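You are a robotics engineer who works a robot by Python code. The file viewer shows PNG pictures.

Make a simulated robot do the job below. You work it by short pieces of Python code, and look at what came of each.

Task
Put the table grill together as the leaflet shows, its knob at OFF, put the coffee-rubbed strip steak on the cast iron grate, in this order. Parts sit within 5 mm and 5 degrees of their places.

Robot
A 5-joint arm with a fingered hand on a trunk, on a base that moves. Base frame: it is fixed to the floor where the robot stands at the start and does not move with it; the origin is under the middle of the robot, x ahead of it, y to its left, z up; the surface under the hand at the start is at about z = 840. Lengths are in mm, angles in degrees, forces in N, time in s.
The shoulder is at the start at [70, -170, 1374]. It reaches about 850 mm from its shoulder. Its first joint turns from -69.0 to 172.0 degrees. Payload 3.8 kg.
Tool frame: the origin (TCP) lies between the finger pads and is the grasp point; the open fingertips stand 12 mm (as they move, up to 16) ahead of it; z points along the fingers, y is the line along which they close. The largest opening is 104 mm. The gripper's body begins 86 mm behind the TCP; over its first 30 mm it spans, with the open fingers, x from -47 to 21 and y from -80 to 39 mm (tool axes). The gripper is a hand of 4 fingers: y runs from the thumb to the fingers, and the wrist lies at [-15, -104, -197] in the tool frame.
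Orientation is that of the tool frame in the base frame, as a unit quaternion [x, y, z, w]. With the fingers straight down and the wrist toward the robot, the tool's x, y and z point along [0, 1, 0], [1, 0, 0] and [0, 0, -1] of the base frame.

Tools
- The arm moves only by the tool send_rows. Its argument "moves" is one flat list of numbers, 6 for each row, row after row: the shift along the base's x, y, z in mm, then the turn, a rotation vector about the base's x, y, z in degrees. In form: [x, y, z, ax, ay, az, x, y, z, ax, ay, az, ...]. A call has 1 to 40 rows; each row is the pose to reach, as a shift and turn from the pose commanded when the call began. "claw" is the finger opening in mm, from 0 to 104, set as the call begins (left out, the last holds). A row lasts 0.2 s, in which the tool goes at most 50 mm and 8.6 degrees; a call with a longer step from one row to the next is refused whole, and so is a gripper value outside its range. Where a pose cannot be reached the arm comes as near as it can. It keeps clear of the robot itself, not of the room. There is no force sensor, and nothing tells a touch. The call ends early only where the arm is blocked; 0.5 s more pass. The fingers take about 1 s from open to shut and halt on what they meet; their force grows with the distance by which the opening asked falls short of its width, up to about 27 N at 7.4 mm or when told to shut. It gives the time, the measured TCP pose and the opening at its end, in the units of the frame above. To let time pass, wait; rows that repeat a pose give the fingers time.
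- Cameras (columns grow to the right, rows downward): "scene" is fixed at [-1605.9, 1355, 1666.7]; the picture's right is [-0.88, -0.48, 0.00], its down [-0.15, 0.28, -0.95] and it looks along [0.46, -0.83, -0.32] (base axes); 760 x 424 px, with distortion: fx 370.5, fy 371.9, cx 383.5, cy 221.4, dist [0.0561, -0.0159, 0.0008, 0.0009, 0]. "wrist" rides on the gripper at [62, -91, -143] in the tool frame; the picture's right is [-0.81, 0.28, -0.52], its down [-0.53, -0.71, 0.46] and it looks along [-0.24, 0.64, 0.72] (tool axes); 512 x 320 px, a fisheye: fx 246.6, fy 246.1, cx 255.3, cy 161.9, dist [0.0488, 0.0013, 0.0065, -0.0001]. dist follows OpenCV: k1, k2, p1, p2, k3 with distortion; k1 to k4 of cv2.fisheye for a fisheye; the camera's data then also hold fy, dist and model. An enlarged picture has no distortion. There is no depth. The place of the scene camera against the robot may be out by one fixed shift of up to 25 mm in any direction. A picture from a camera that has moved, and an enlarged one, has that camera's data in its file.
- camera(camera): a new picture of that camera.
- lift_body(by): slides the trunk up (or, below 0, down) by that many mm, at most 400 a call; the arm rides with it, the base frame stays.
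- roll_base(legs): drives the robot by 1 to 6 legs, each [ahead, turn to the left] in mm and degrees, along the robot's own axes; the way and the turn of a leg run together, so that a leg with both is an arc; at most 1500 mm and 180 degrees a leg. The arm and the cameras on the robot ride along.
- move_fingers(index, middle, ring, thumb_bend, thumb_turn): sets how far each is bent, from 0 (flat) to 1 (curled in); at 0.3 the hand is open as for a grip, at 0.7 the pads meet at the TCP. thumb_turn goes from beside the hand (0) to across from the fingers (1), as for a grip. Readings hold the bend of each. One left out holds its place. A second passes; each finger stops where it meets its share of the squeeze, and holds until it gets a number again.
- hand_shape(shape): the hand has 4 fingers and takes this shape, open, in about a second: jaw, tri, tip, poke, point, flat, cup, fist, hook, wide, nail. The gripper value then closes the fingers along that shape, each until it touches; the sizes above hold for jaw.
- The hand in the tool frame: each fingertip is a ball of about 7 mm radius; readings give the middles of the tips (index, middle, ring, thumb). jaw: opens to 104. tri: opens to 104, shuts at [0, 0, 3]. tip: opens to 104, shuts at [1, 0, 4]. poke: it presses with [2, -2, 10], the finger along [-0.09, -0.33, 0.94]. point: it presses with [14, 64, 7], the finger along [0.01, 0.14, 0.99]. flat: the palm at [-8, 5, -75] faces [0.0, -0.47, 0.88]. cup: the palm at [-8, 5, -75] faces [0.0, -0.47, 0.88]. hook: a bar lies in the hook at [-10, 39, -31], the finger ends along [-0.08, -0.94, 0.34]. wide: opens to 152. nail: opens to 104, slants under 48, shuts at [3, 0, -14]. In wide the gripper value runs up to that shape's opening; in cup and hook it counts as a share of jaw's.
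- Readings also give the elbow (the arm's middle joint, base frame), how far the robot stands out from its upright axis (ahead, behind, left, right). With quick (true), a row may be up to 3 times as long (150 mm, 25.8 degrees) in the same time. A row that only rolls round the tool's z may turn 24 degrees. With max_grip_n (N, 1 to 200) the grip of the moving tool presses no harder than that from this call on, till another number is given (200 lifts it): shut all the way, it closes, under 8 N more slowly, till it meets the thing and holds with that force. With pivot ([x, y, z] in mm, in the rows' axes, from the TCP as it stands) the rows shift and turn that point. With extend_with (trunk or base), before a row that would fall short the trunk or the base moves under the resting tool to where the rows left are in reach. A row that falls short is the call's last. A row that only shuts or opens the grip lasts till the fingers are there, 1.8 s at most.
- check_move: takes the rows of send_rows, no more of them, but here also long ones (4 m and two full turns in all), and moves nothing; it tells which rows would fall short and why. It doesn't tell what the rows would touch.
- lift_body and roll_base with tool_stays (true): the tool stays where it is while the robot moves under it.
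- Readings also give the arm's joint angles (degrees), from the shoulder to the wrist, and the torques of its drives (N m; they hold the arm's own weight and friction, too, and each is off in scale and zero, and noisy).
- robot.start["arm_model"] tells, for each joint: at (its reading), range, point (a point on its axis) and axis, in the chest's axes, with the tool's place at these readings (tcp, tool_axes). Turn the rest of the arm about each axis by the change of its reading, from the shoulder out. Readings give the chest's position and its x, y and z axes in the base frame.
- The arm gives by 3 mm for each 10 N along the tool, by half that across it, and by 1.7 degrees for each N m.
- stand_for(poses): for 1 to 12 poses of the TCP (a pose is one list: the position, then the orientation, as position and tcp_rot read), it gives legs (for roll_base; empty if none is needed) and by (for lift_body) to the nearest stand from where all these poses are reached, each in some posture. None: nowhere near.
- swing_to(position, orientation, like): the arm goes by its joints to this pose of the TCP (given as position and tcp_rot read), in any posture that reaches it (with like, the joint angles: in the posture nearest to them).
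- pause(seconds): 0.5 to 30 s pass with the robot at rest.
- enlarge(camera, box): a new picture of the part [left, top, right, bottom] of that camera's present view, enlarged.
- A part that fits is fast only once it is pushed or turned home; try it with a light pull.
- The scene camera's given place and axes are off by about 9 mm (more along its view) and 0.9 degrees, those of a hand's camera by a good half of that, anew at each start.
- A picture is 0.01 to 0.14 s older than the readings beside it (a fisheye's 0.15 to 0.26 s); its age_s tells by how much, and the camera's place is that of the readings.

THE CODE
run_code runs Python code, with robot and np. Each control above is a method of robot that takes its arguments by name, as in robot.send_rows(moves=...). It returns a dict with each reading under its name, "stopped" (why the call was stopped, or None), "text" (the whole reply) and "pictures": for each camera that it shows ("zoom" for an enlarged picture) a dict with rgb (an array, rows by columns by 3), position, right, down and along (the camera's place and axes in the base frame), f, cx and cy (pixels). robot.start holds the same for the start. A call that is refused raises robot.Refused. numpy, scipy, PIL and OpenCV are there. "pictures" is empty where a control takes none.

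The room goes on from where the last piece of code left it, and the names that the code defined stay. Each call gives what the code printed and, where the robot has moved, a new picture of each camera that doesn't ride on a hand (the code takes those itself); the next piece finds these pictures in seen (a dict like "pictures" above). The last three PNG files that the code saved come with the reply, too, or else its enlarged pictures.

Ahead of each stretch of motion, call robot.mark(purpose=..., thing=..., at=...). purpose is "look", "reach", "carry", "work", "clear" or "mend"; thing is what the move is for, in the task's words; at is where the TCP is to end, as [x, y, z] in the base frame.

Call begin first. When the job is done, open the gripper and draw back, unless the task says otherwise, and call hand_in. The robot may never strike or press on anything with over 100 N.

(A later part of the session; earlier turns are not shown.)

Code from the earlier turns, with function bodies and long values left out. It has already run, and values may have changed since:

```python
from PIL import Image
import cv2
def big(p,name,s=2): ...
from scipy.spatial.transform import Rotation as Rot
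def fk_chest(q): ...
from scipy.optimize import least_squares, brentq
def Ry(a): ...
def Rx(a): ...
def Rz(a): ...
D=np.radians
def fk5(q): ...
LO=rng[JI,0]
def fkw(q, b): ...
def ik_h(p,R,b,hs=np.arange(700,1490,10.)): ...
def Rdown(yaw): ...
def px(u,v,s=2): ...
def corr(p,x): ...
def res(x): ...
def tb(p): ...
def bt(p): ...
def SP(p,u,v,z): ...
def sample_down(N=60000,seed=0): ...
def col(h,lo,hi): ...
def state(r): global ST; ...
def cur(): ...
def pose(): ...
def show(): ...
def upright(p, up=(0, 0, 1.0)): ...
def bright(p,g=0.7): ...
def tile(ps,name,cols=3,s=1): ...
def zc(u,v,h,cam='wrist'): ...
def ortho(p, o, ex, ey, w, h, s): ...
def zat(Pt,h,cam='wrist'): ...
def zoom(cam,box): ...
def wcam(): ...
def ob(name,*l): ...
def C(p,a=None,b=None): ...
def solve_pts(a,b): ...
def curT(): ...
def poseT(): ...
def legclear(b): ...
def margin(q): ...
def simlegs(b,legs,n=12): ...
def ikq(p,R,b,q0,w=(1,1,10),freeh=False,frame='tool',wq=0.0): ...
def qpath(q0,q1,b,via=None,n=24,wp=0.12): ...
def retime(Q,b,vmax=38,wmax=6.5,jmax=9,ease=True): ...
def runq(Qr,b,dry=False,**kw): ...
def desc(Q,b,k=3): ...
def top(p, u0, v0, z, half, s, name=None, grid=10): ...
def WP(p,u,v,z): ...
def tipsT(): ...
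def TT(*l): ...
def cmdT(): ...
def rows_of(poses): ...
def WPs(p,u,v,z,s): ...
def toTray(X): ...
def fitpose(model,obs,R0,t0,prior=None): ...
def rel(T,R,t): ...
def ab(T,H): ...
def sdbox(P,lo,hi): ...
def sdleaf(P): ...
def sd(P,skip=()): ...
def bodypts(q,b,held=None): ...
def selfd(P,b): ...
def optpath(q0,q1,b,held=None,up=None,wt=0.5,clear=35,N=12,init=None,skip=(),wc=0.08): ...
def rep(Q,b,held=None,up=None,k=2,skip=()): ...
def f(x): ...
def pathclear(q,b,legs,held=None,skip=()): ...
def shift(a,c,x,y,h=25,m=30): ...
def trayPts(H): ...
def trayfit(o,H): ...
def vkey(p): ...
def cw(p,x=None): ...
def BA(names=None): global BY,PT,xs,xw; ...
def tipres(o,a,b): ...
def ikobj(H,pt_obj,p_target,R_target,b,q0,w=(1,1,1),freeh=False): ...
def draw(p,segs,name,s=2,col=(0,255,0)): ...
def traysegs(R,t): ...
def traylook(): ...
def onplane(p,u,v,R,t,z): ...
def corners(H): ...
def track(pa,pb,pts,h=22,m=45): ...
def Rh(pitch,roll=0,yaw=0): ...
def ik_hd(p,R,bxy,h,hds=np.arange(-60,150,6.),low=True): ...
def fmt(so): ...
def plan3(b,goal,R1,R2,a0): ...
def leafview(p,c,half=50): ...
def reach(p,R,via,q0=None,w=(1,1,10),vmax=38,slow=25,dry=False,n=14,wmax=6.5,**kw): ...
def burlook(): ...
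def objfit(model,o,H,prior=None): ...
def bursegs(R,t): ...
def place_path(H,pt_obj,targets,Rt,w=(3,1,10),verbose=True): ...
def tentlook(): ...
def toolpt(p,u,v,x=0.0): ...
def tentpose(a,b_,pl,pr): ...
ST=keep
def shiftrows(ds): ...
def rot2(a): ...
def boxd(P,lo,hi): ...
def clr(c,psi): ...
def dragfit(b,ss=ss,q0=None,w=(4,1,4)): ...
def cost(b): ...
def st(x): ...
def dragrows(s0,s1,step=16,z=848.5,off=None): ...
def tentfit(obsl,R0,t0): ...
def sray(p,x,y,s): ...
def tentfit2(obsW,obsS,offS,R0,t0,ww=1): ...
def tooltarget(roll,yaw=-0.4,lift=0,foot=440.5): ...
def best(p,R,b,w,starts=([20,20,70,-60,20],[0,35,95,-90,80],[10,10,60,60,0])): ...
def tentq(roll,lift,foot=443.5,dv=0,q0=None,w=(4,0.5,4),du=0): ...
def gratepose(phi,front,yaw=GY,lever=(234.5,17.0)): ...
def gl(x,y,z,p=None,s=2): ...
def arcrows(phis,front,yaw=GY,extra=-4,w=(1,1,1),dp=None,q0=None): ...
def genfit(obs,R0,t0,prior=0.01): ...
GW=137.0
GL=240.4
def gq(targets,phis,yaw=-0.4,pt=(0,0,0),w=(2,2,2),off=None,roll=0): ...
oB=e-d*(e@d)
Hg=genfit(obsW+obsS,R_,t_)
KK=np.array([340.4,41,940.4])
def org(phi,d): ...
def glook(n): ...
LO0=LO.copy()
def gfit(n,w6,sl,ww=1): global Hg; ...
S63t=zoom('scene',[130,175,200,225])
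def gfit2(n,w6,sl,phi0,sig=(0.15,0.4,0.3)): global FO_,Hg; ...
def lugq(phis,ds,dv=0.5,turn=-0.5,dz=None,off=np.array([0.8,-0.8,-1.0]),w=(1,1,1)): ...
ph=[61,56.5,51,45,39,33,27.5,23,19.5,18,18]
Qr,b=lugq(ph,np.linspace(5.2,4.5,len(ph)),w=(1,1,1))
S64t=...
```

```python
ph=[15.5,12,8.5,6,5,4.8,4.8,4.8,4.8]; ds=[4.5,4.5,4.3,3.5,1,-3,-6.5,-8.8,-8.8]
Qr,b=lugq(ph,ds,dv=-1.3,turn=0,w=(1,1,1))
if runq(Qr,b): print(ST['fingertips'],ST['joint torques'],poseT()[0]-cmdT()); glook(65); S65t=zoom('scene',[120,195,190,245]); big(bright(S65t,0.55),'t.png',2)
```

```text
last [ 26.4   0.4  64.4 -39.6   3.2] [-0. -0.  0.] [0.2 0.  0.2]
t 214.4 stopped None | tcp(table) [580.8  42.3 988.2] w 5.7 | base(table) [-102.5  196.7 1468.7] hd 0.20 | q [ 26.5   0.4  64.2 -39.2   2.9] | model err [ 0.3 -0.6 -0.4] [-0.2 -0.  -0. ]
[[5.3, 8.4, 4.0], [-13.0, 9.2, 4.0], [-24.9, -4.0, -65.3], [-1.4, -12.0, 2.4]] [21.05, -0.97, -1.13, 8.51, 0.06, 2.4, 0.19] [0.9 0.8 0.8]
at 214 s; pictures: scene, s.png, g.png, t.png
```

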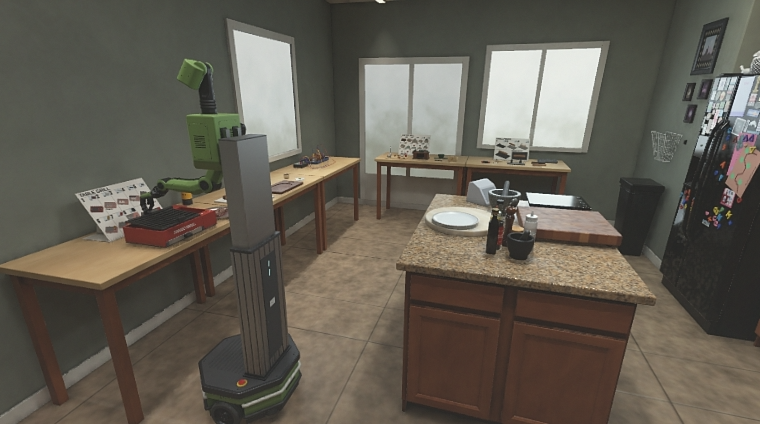

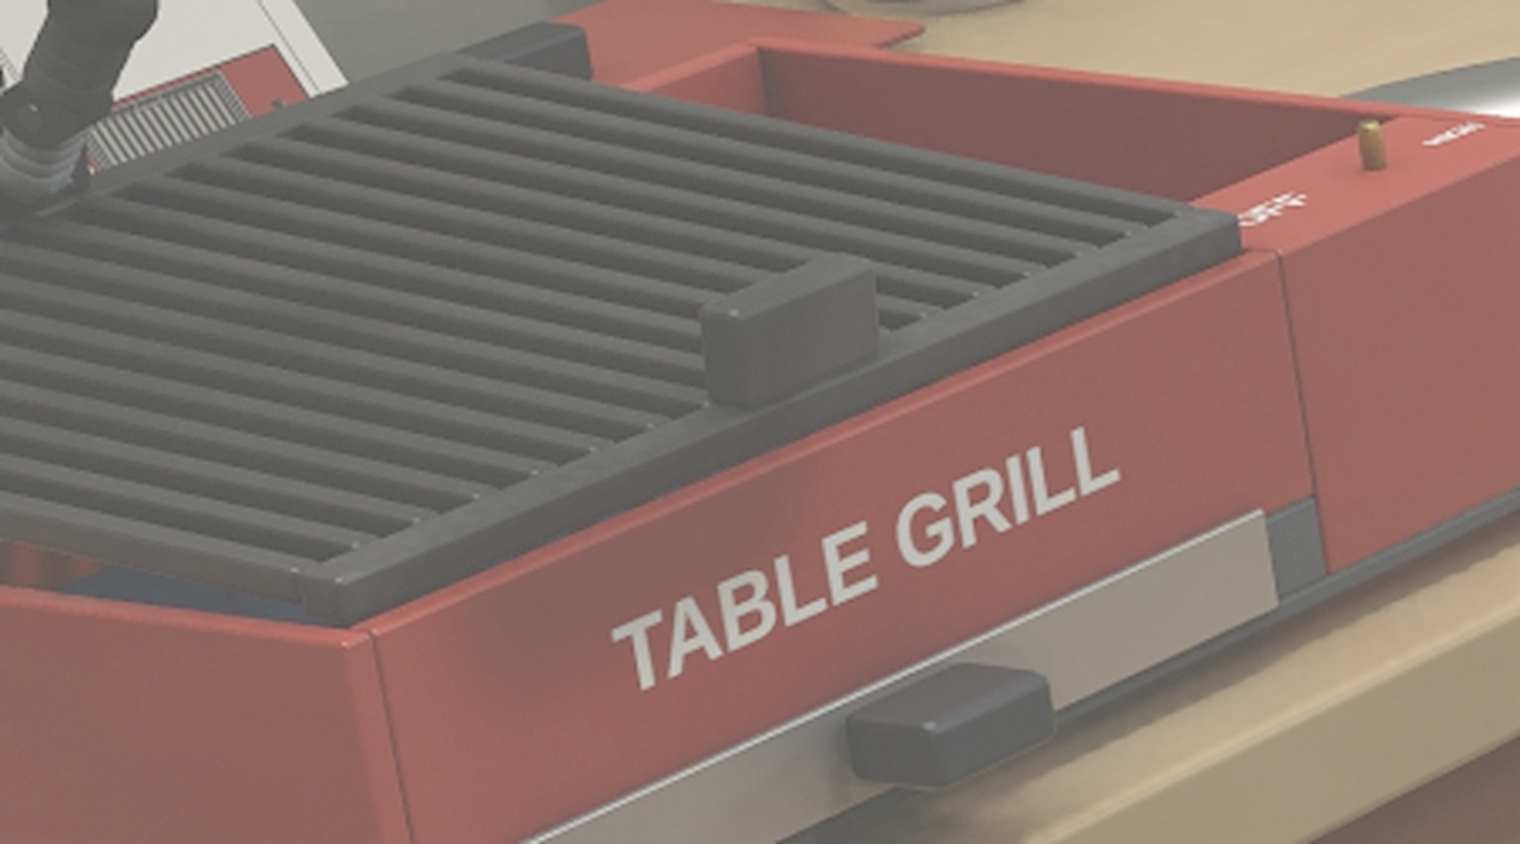

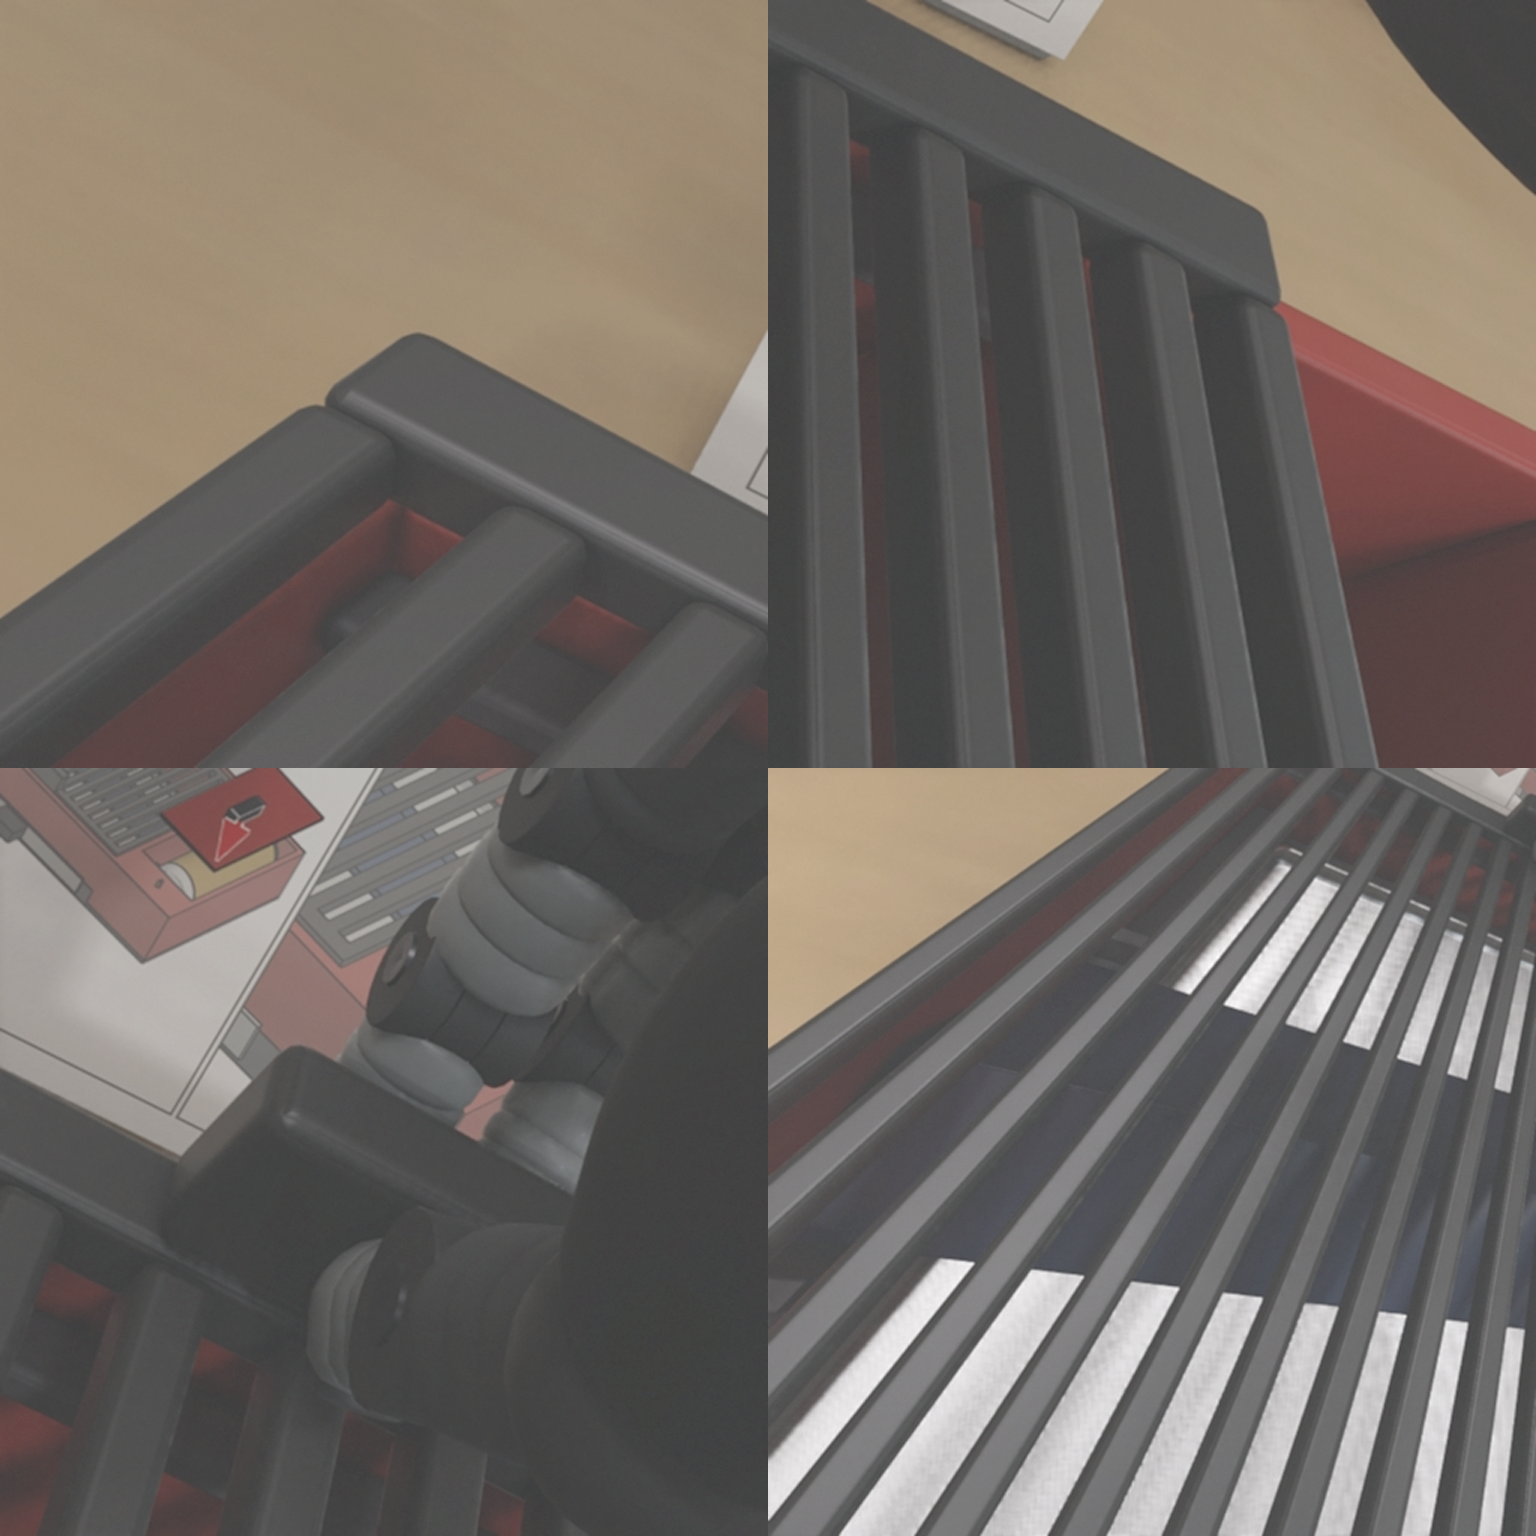

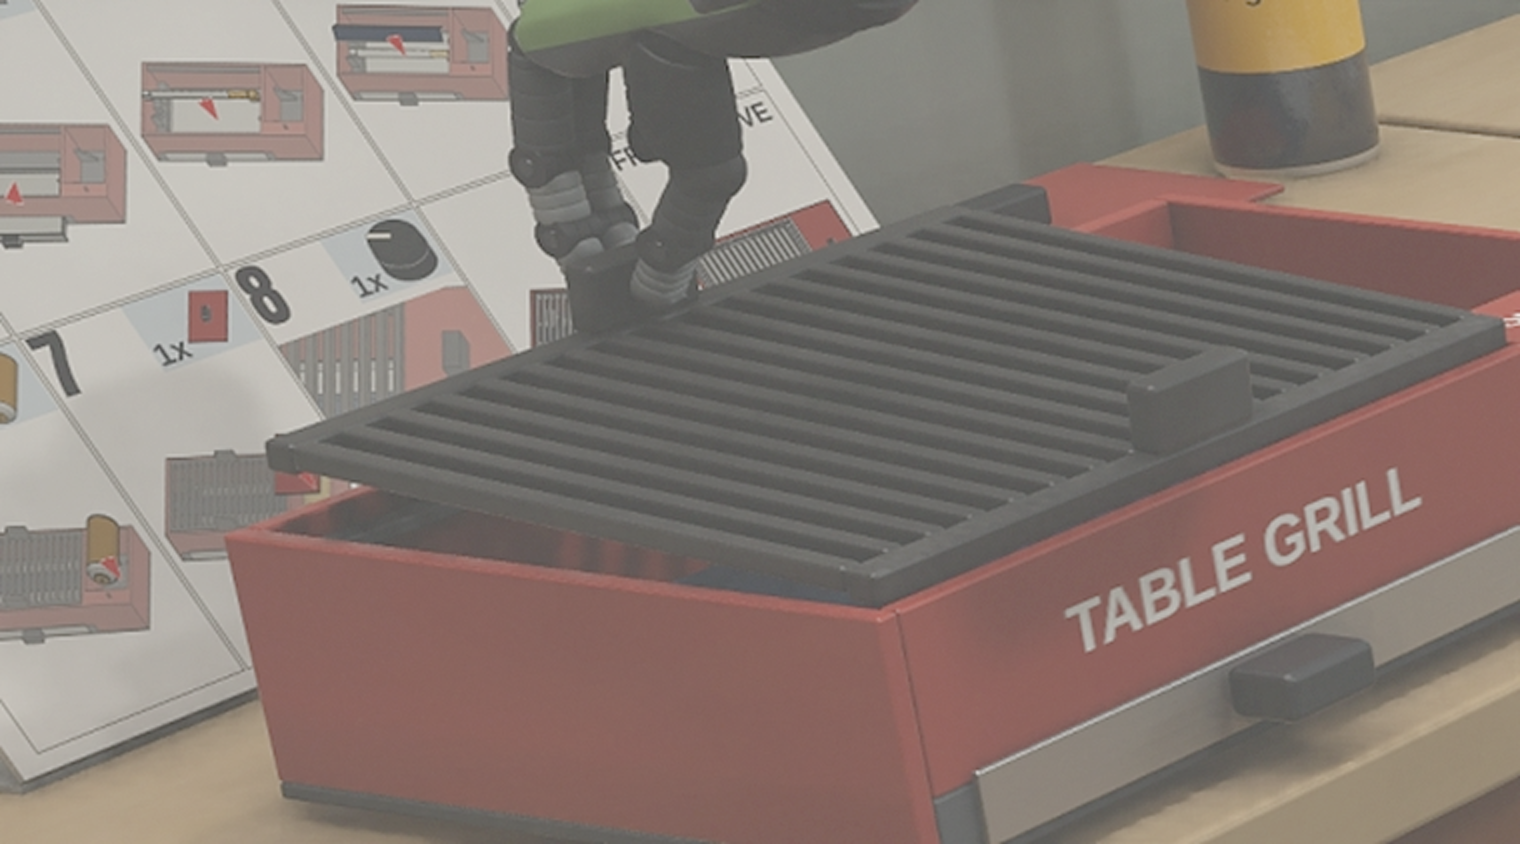

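```python
def crop(p,x0,y0,x1,y1,s): 
    return cv2.resize(np.asarray(bright(p,0.5)['rgb'])[y0:y1,x0:x1],None,fx=s,fy=s,interpolation=cv2.INTER_CUBIC)
Image.fromarray(np.hstack([crop(S65,130,265,225,345,8),crop(S65,570,85,665,165,8)])).save('h.png')
oW=[(G65a,417,329,1.5,[GL,GW,9],1,FO_),(G65a,322,399,1.5,[GL-11,GW,9],1,FO_),(G65b,1266-768,212,1.5,[GL,-GW,9],1,FO_),(G65b,1282-768,304,1.5,[GL-11,-GW,9],1,FO_),(G65,295,1042-768,1.5,[GL-0.5,22,31],.7,FO_),(G65,272,1115-768,1.5,[GL-10.5,22,31],.7,FO_)]
oS_=[(S65,343,628,2,[0,GW,0],1,oB),(S65,338,585,2,[0,GW,9],1,oB),(S65,297,574,2,[11,GW,9],1,oB),(S65,1242,247,2,[0,-GW,0],1,oB),(S65,1239,214,2,[0,-GW,9],1,oB),(S65t,265,441,2,[GL,GW,9],1,oB),(S65t,268,468,2,[GL,GW,0],1,oB),(S65,733,315,2,[0.5,22,31],.7,oB),(S65,875,262,2,[0.5,-22,31],.7,oB)]
R_,t_=ab(poseT(),Hg); H_=genfit(oW+oS_,R_,t_+FO_); R_,t_=ab(poseT(),H_)
for P in ([0,GW,0],[0,-GW,0],[GL,GW,0],[GL,-GW,0]): print(P,R_@P+t_)
```

```text
res [0.3 0.6 0.7 1.2 1.  1.2 1.8 0.8 0.6 0.9 0.9 0.8 0.4 2.1 1.4] pos [349.6  40.5 941.5] ZYX [-0.5 -4.6 -0.1] | in tool [ 1.5  9.9 -1.9] [-235.2  -10.7   13. ]
[0, 137.0, 0] [350.8 177.5 941.2]
[0, -137.0, 0] [348.4 -96.5 941.9]
[240.4, 137.0, 0] [590.4 175.4 960.5]
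[240.4, -137.0, 0] [588.  -98.6 961.2]
at 214 s; pictures: h.png
```

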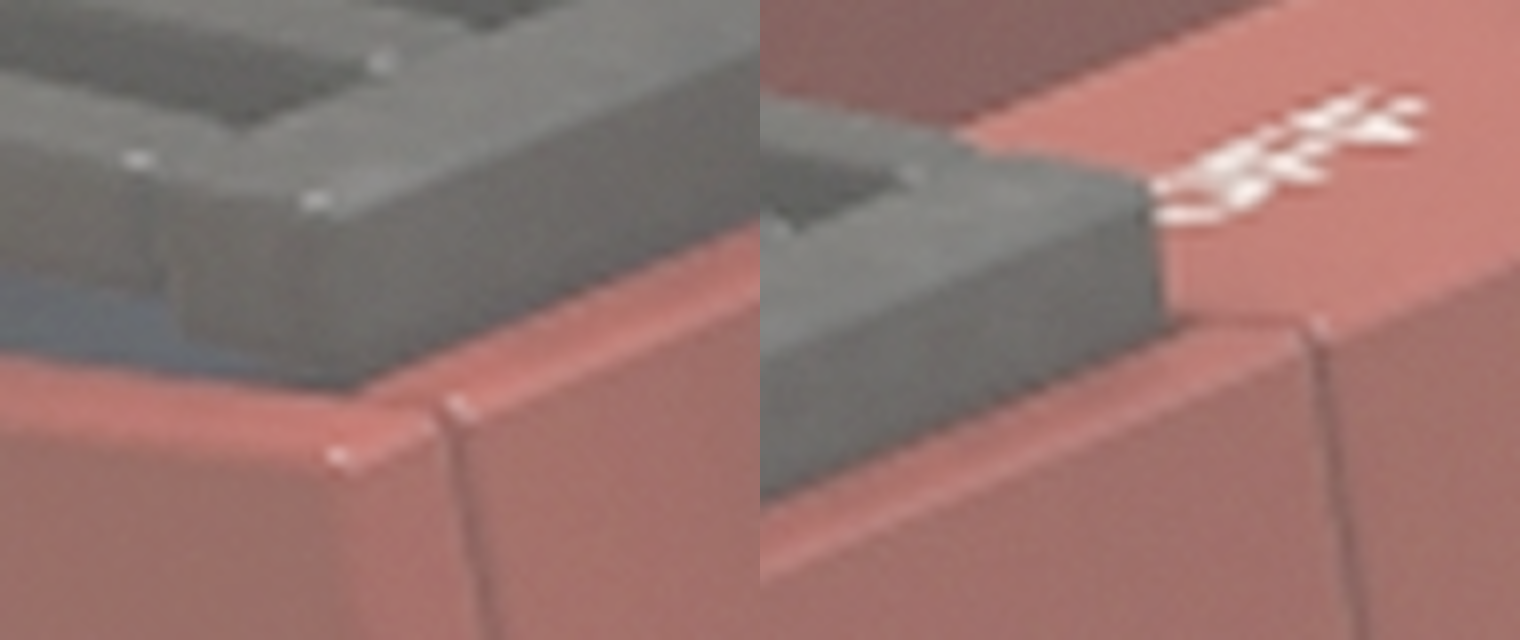

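```python
r=state(robot.send_rows(moves=shiftrows([[1.5,0,-2],[2.8,0,-6],[3,0,-9],[3,0,-9]]))); show(); print(ST['fingertips'],ST['joint torques'],poseT()[0]-cmdT())
glook(66); Image.fromarray(np.hstack([crop(S66,130,265,225,345,8),crop(S66,570,85,665,165,8)])).save('h.png')
```

```text
t 215.8 stopped None | tcp(table) [583.6  40.9 977.4] w 5.2 | base(table) [-102.5  196.4 1468.7] hd 0.19 | q [ 27.5   0.3  60.7 -36.9   3. ] | model err [0.1 1.7 0.7] [ 0. -0.  0.]
[[10.2, 7.8, 3.9], [-15.3, 9.3, 4.4], [-24.9, -4.0, -65.3], [-1.4, -12.0, 2.4]] [21.57, -1.26, -0.94, 8.33, 0.09, 2.32, 0.22] [ 0.9 -0.6 -1.1]
at 216 s; pictures: scene, s.png, g.png, h.png
```

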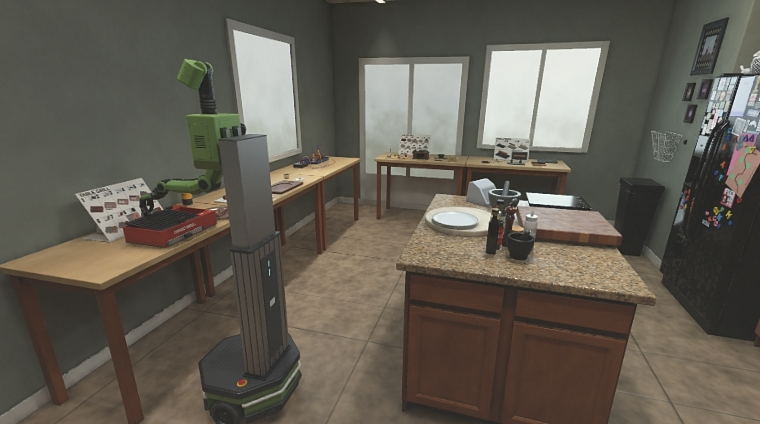

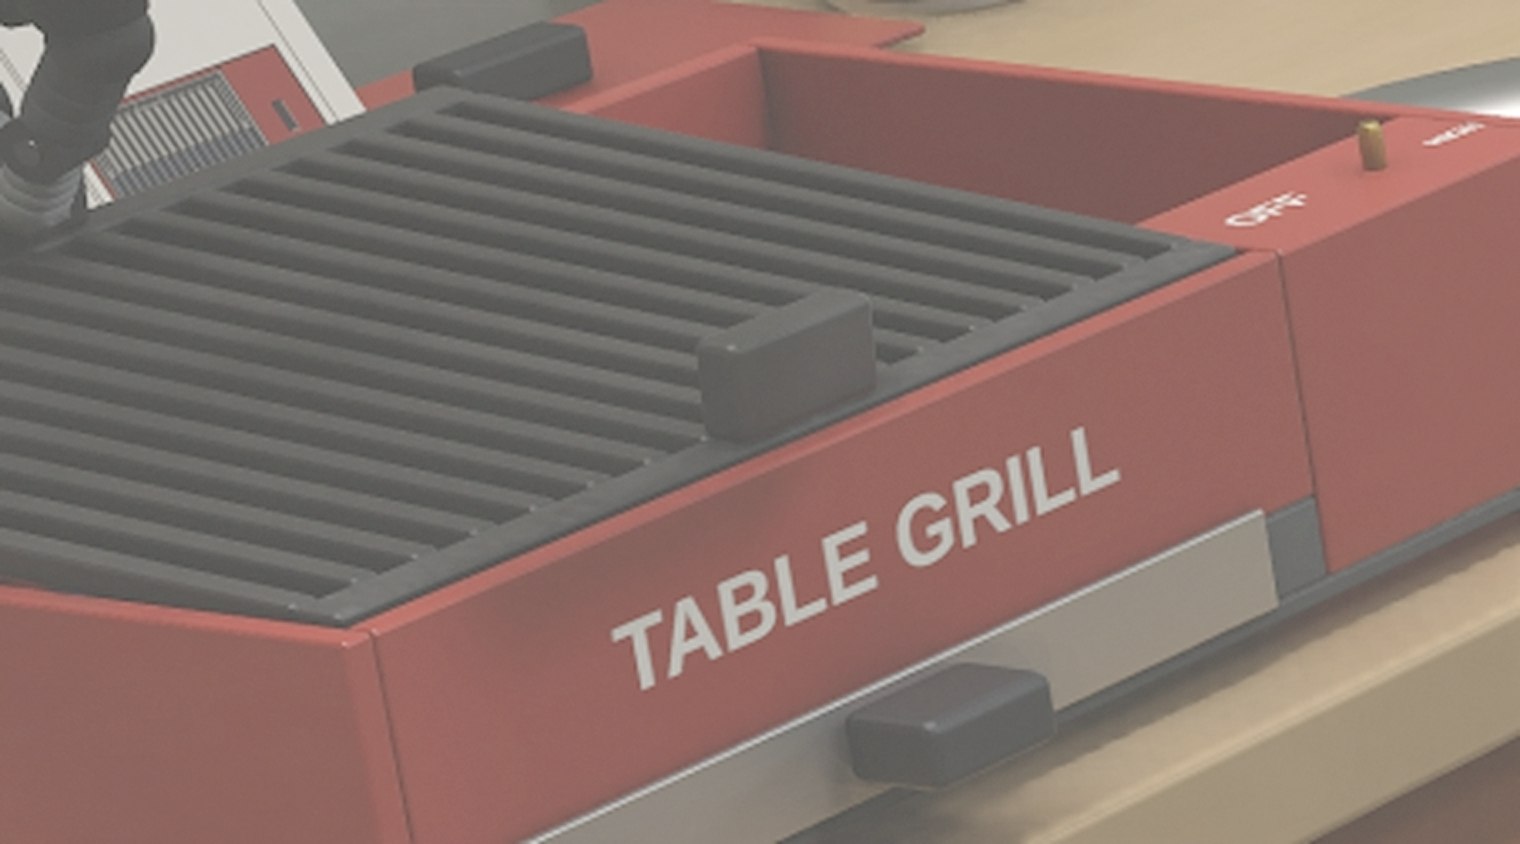

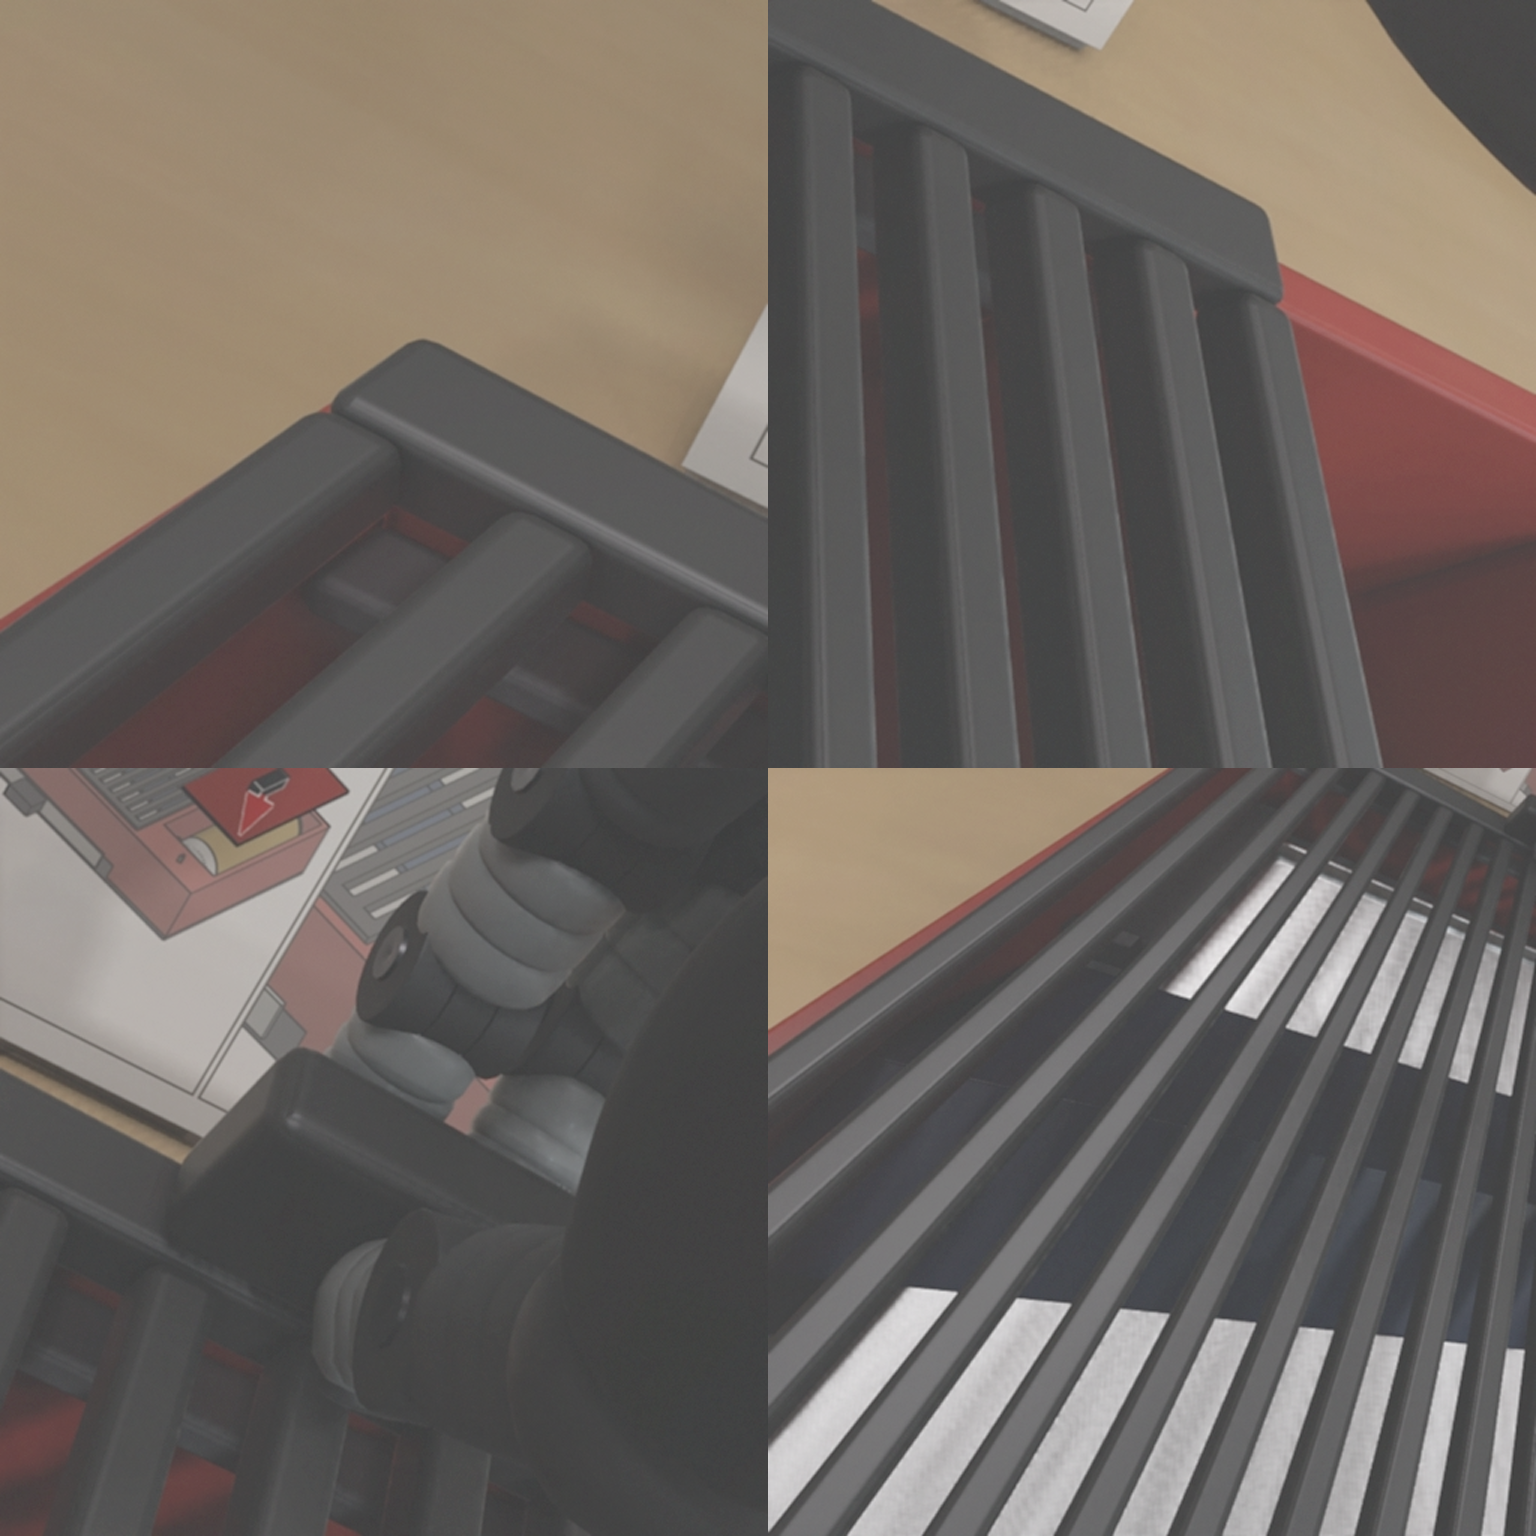

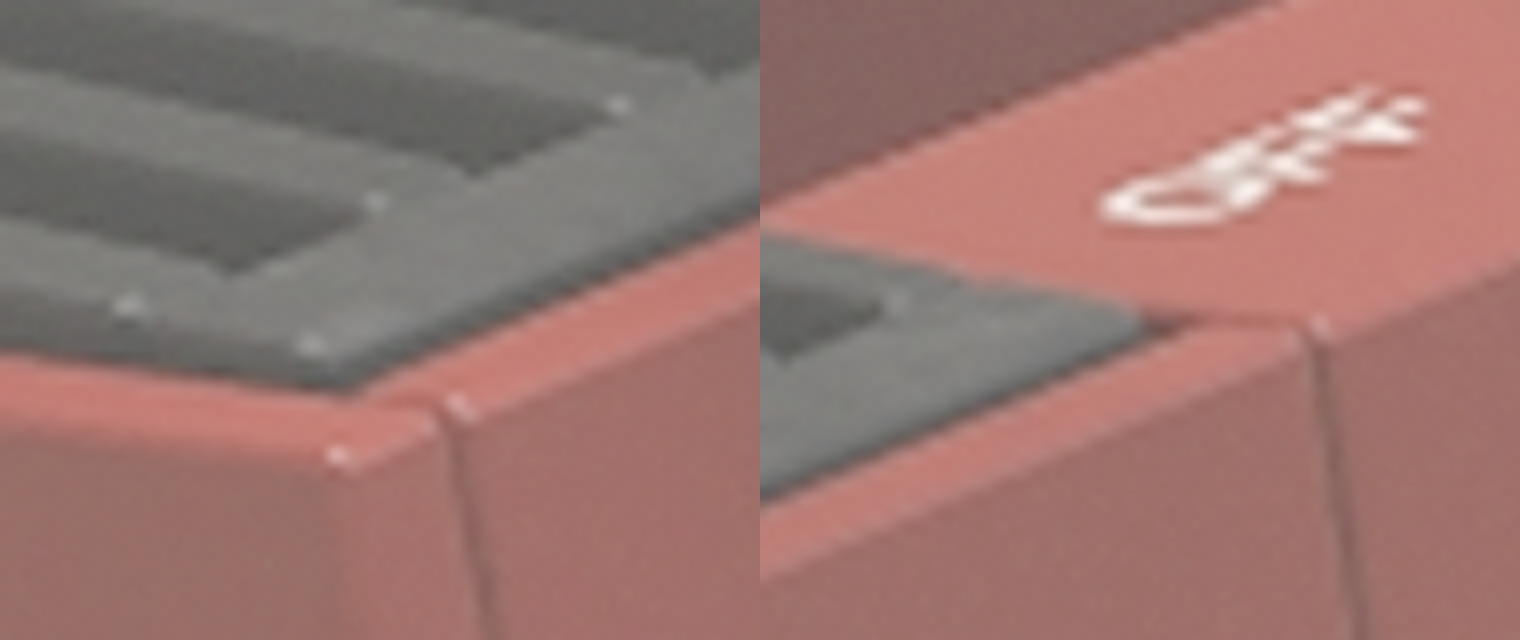

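```python
show()
print(poseT()[0], cmdT())
```

```text
t 215.8 stopped None | tcp(table) [583.6  40.9 977.4] w 5.2 | base(table) [-102.5  196.4 1468.7] hd 0.19 | q [ 27.5   0.3  60.7 -36.9   3. ] | model err [0.1 1.7 0.7] [ 0. -0.  0.]
[583.6  40.9 977.4] [582.7  41.5 978.5]
at 216 s; pictures: scene
```

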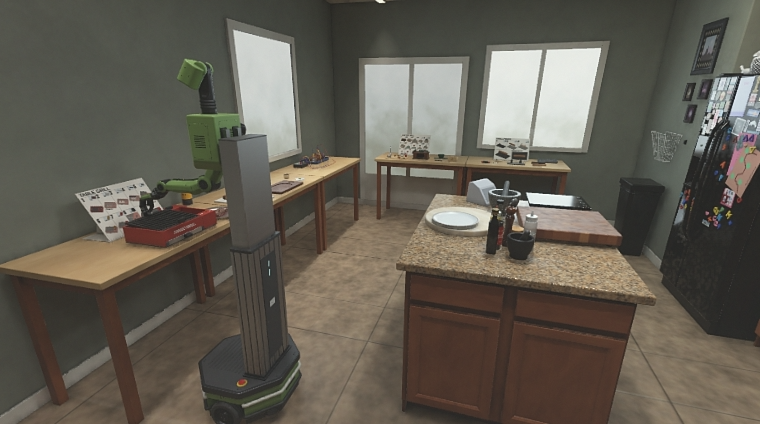

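```python
W=wcam(); big(bright(W),'w.png',2)
glook(200)
```

```text
at 216 s; pictures: w.png, s.png, g.png
```

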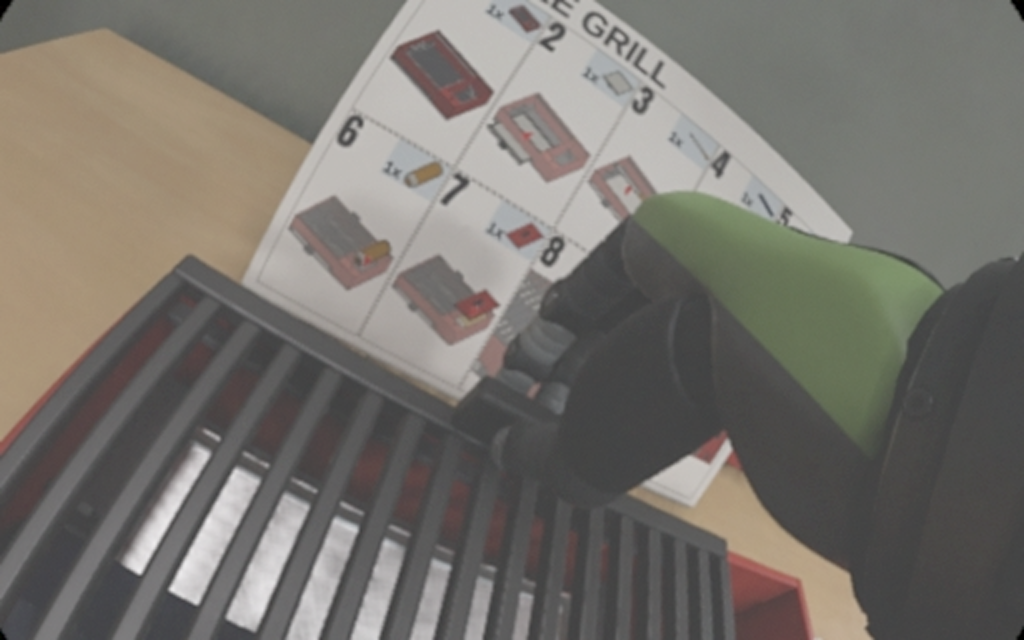

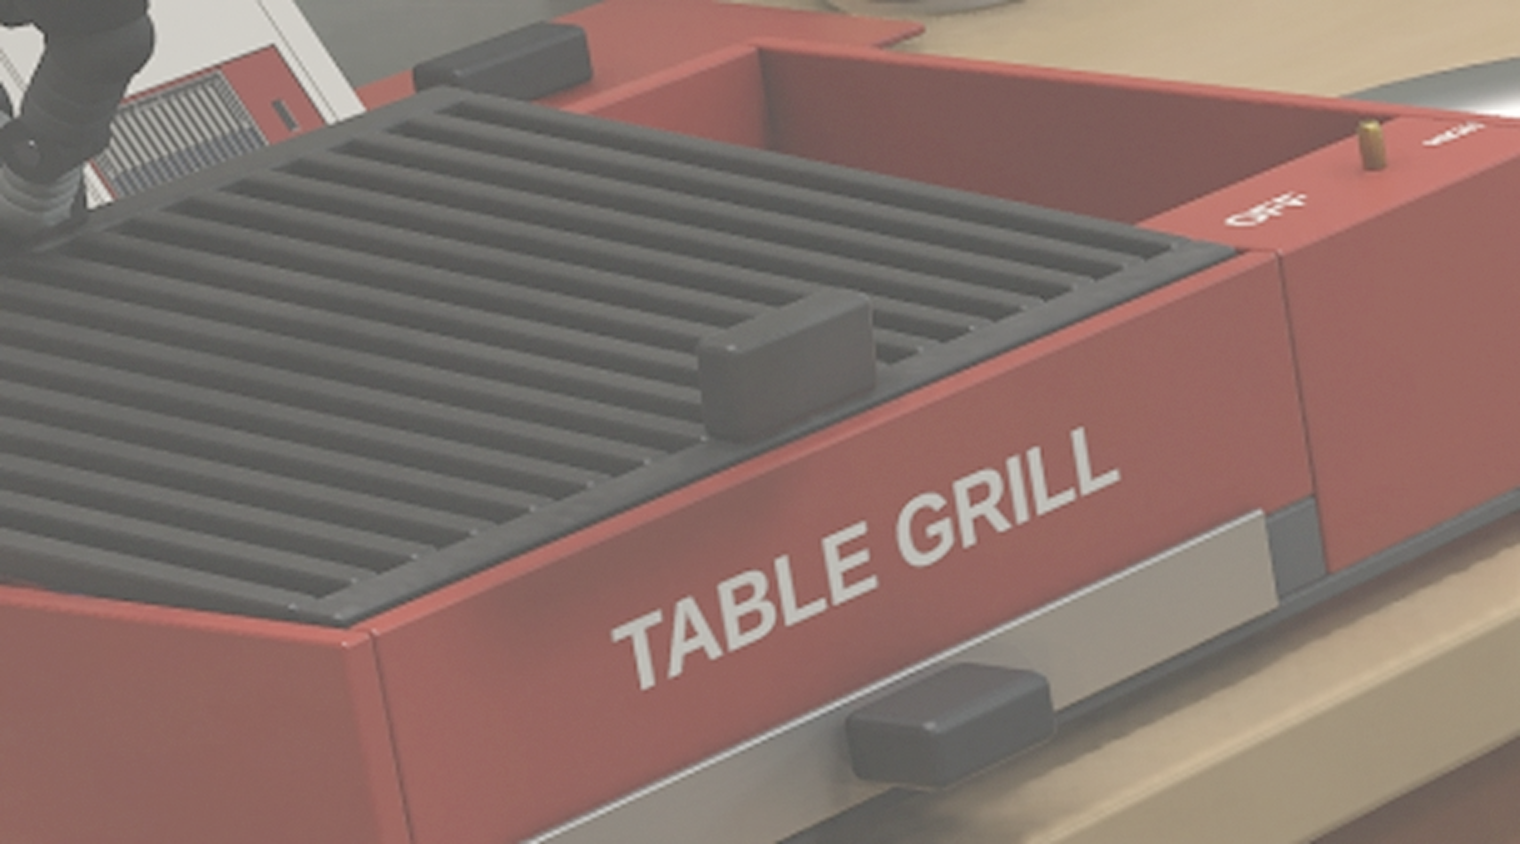

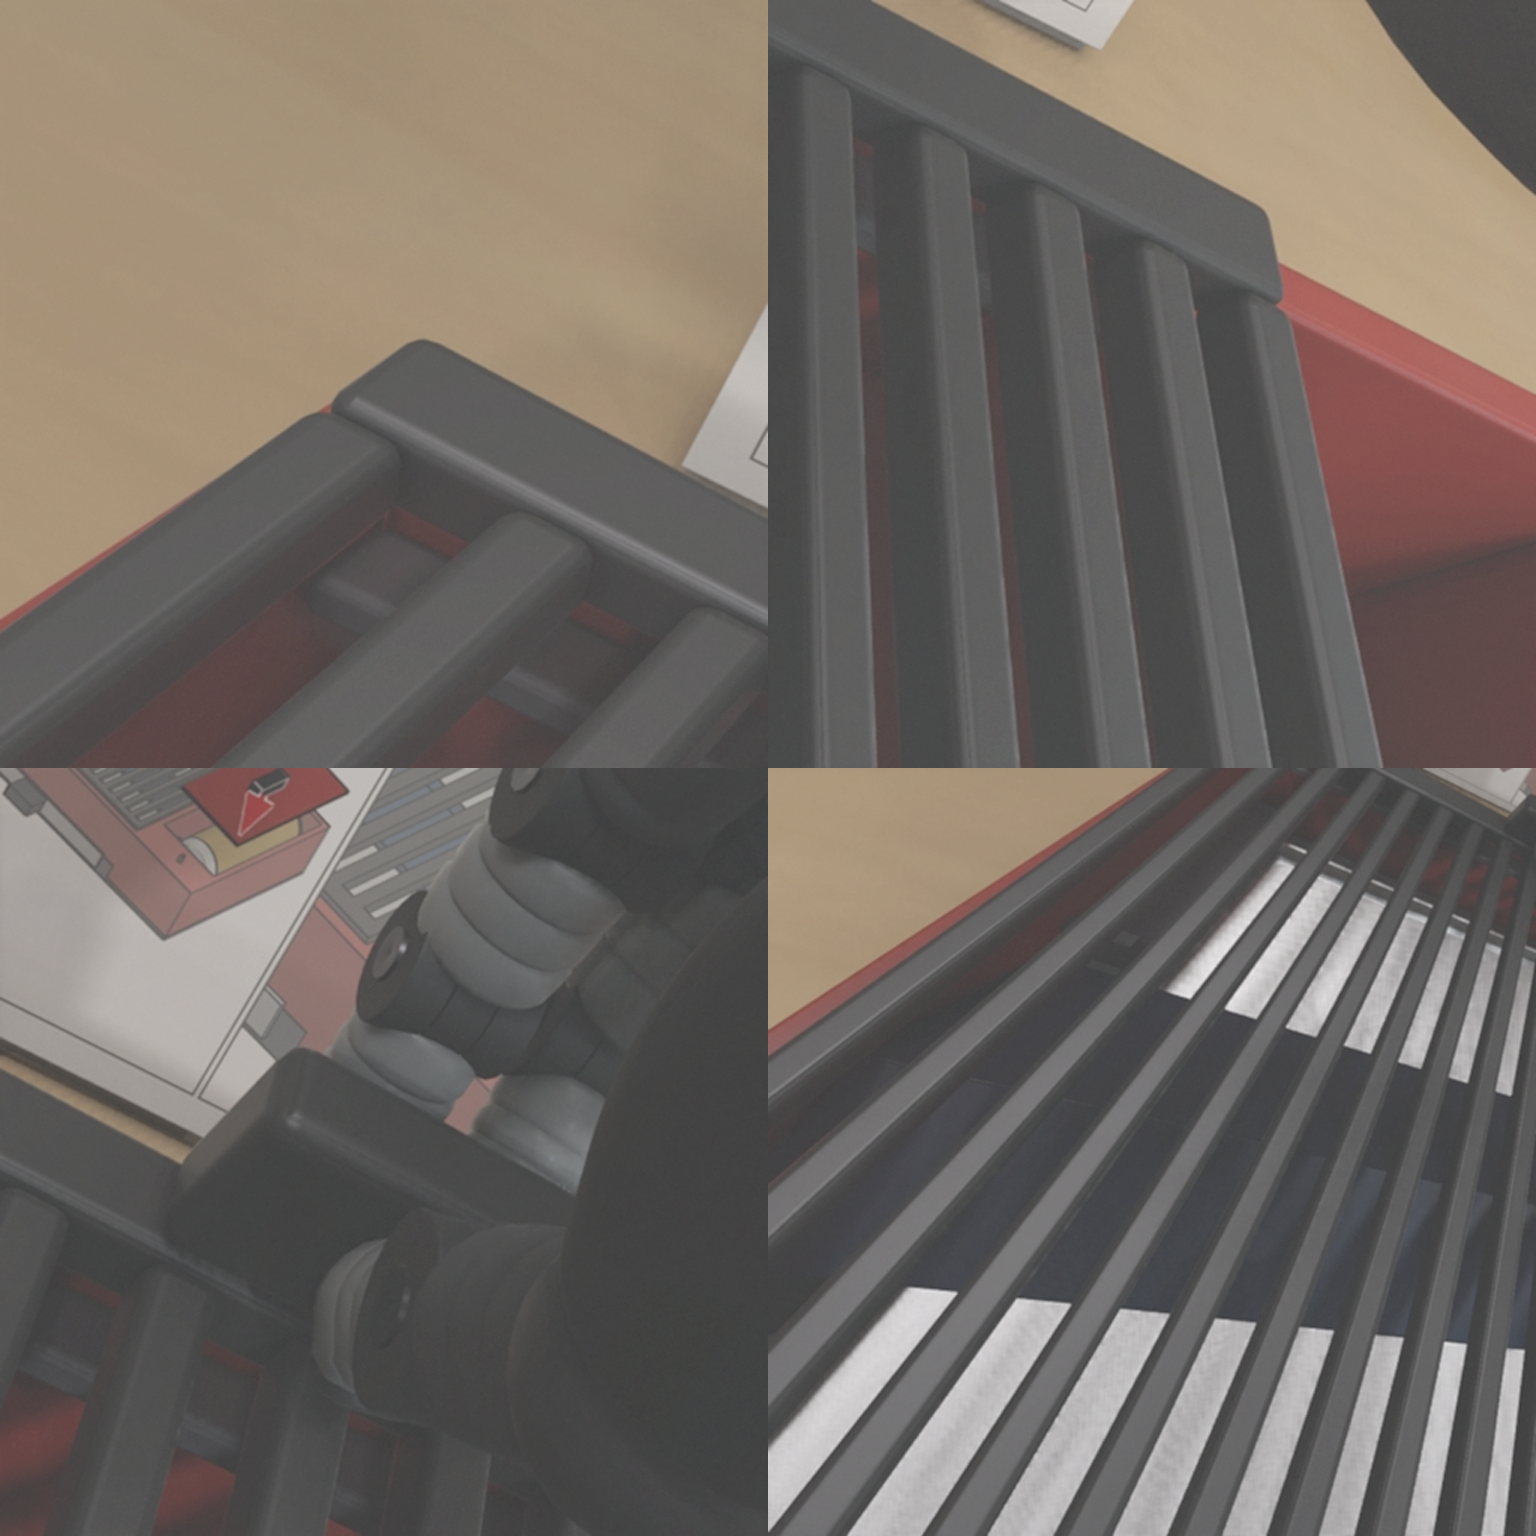

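```python
r=state(robot.send_rows(moves=shiftrows([[0,0,-5],[0,0,-10],[0,0,-14],[0,0,-18],[0,0,-21],[0,0,-21]])))
show(); print(cmdT())
W=wcam(); 
glook(201)
big(bright(W),'w.png',2)
```

```text
t 217.5 stopped None | tcp(table) [584.8  39.7 958.8] w 5.4 | base(table) [-102.2  195.  1468.5] hd 0.18 | q [ 28.2   0.3  55.8 -32.7   3. ] | model err [-0.8  1.1  0.8] [ 0. -0.  0.]
[583.   41.9 957.7]
at 217 s; pictures: scene, s.png, g.png, w.png
```

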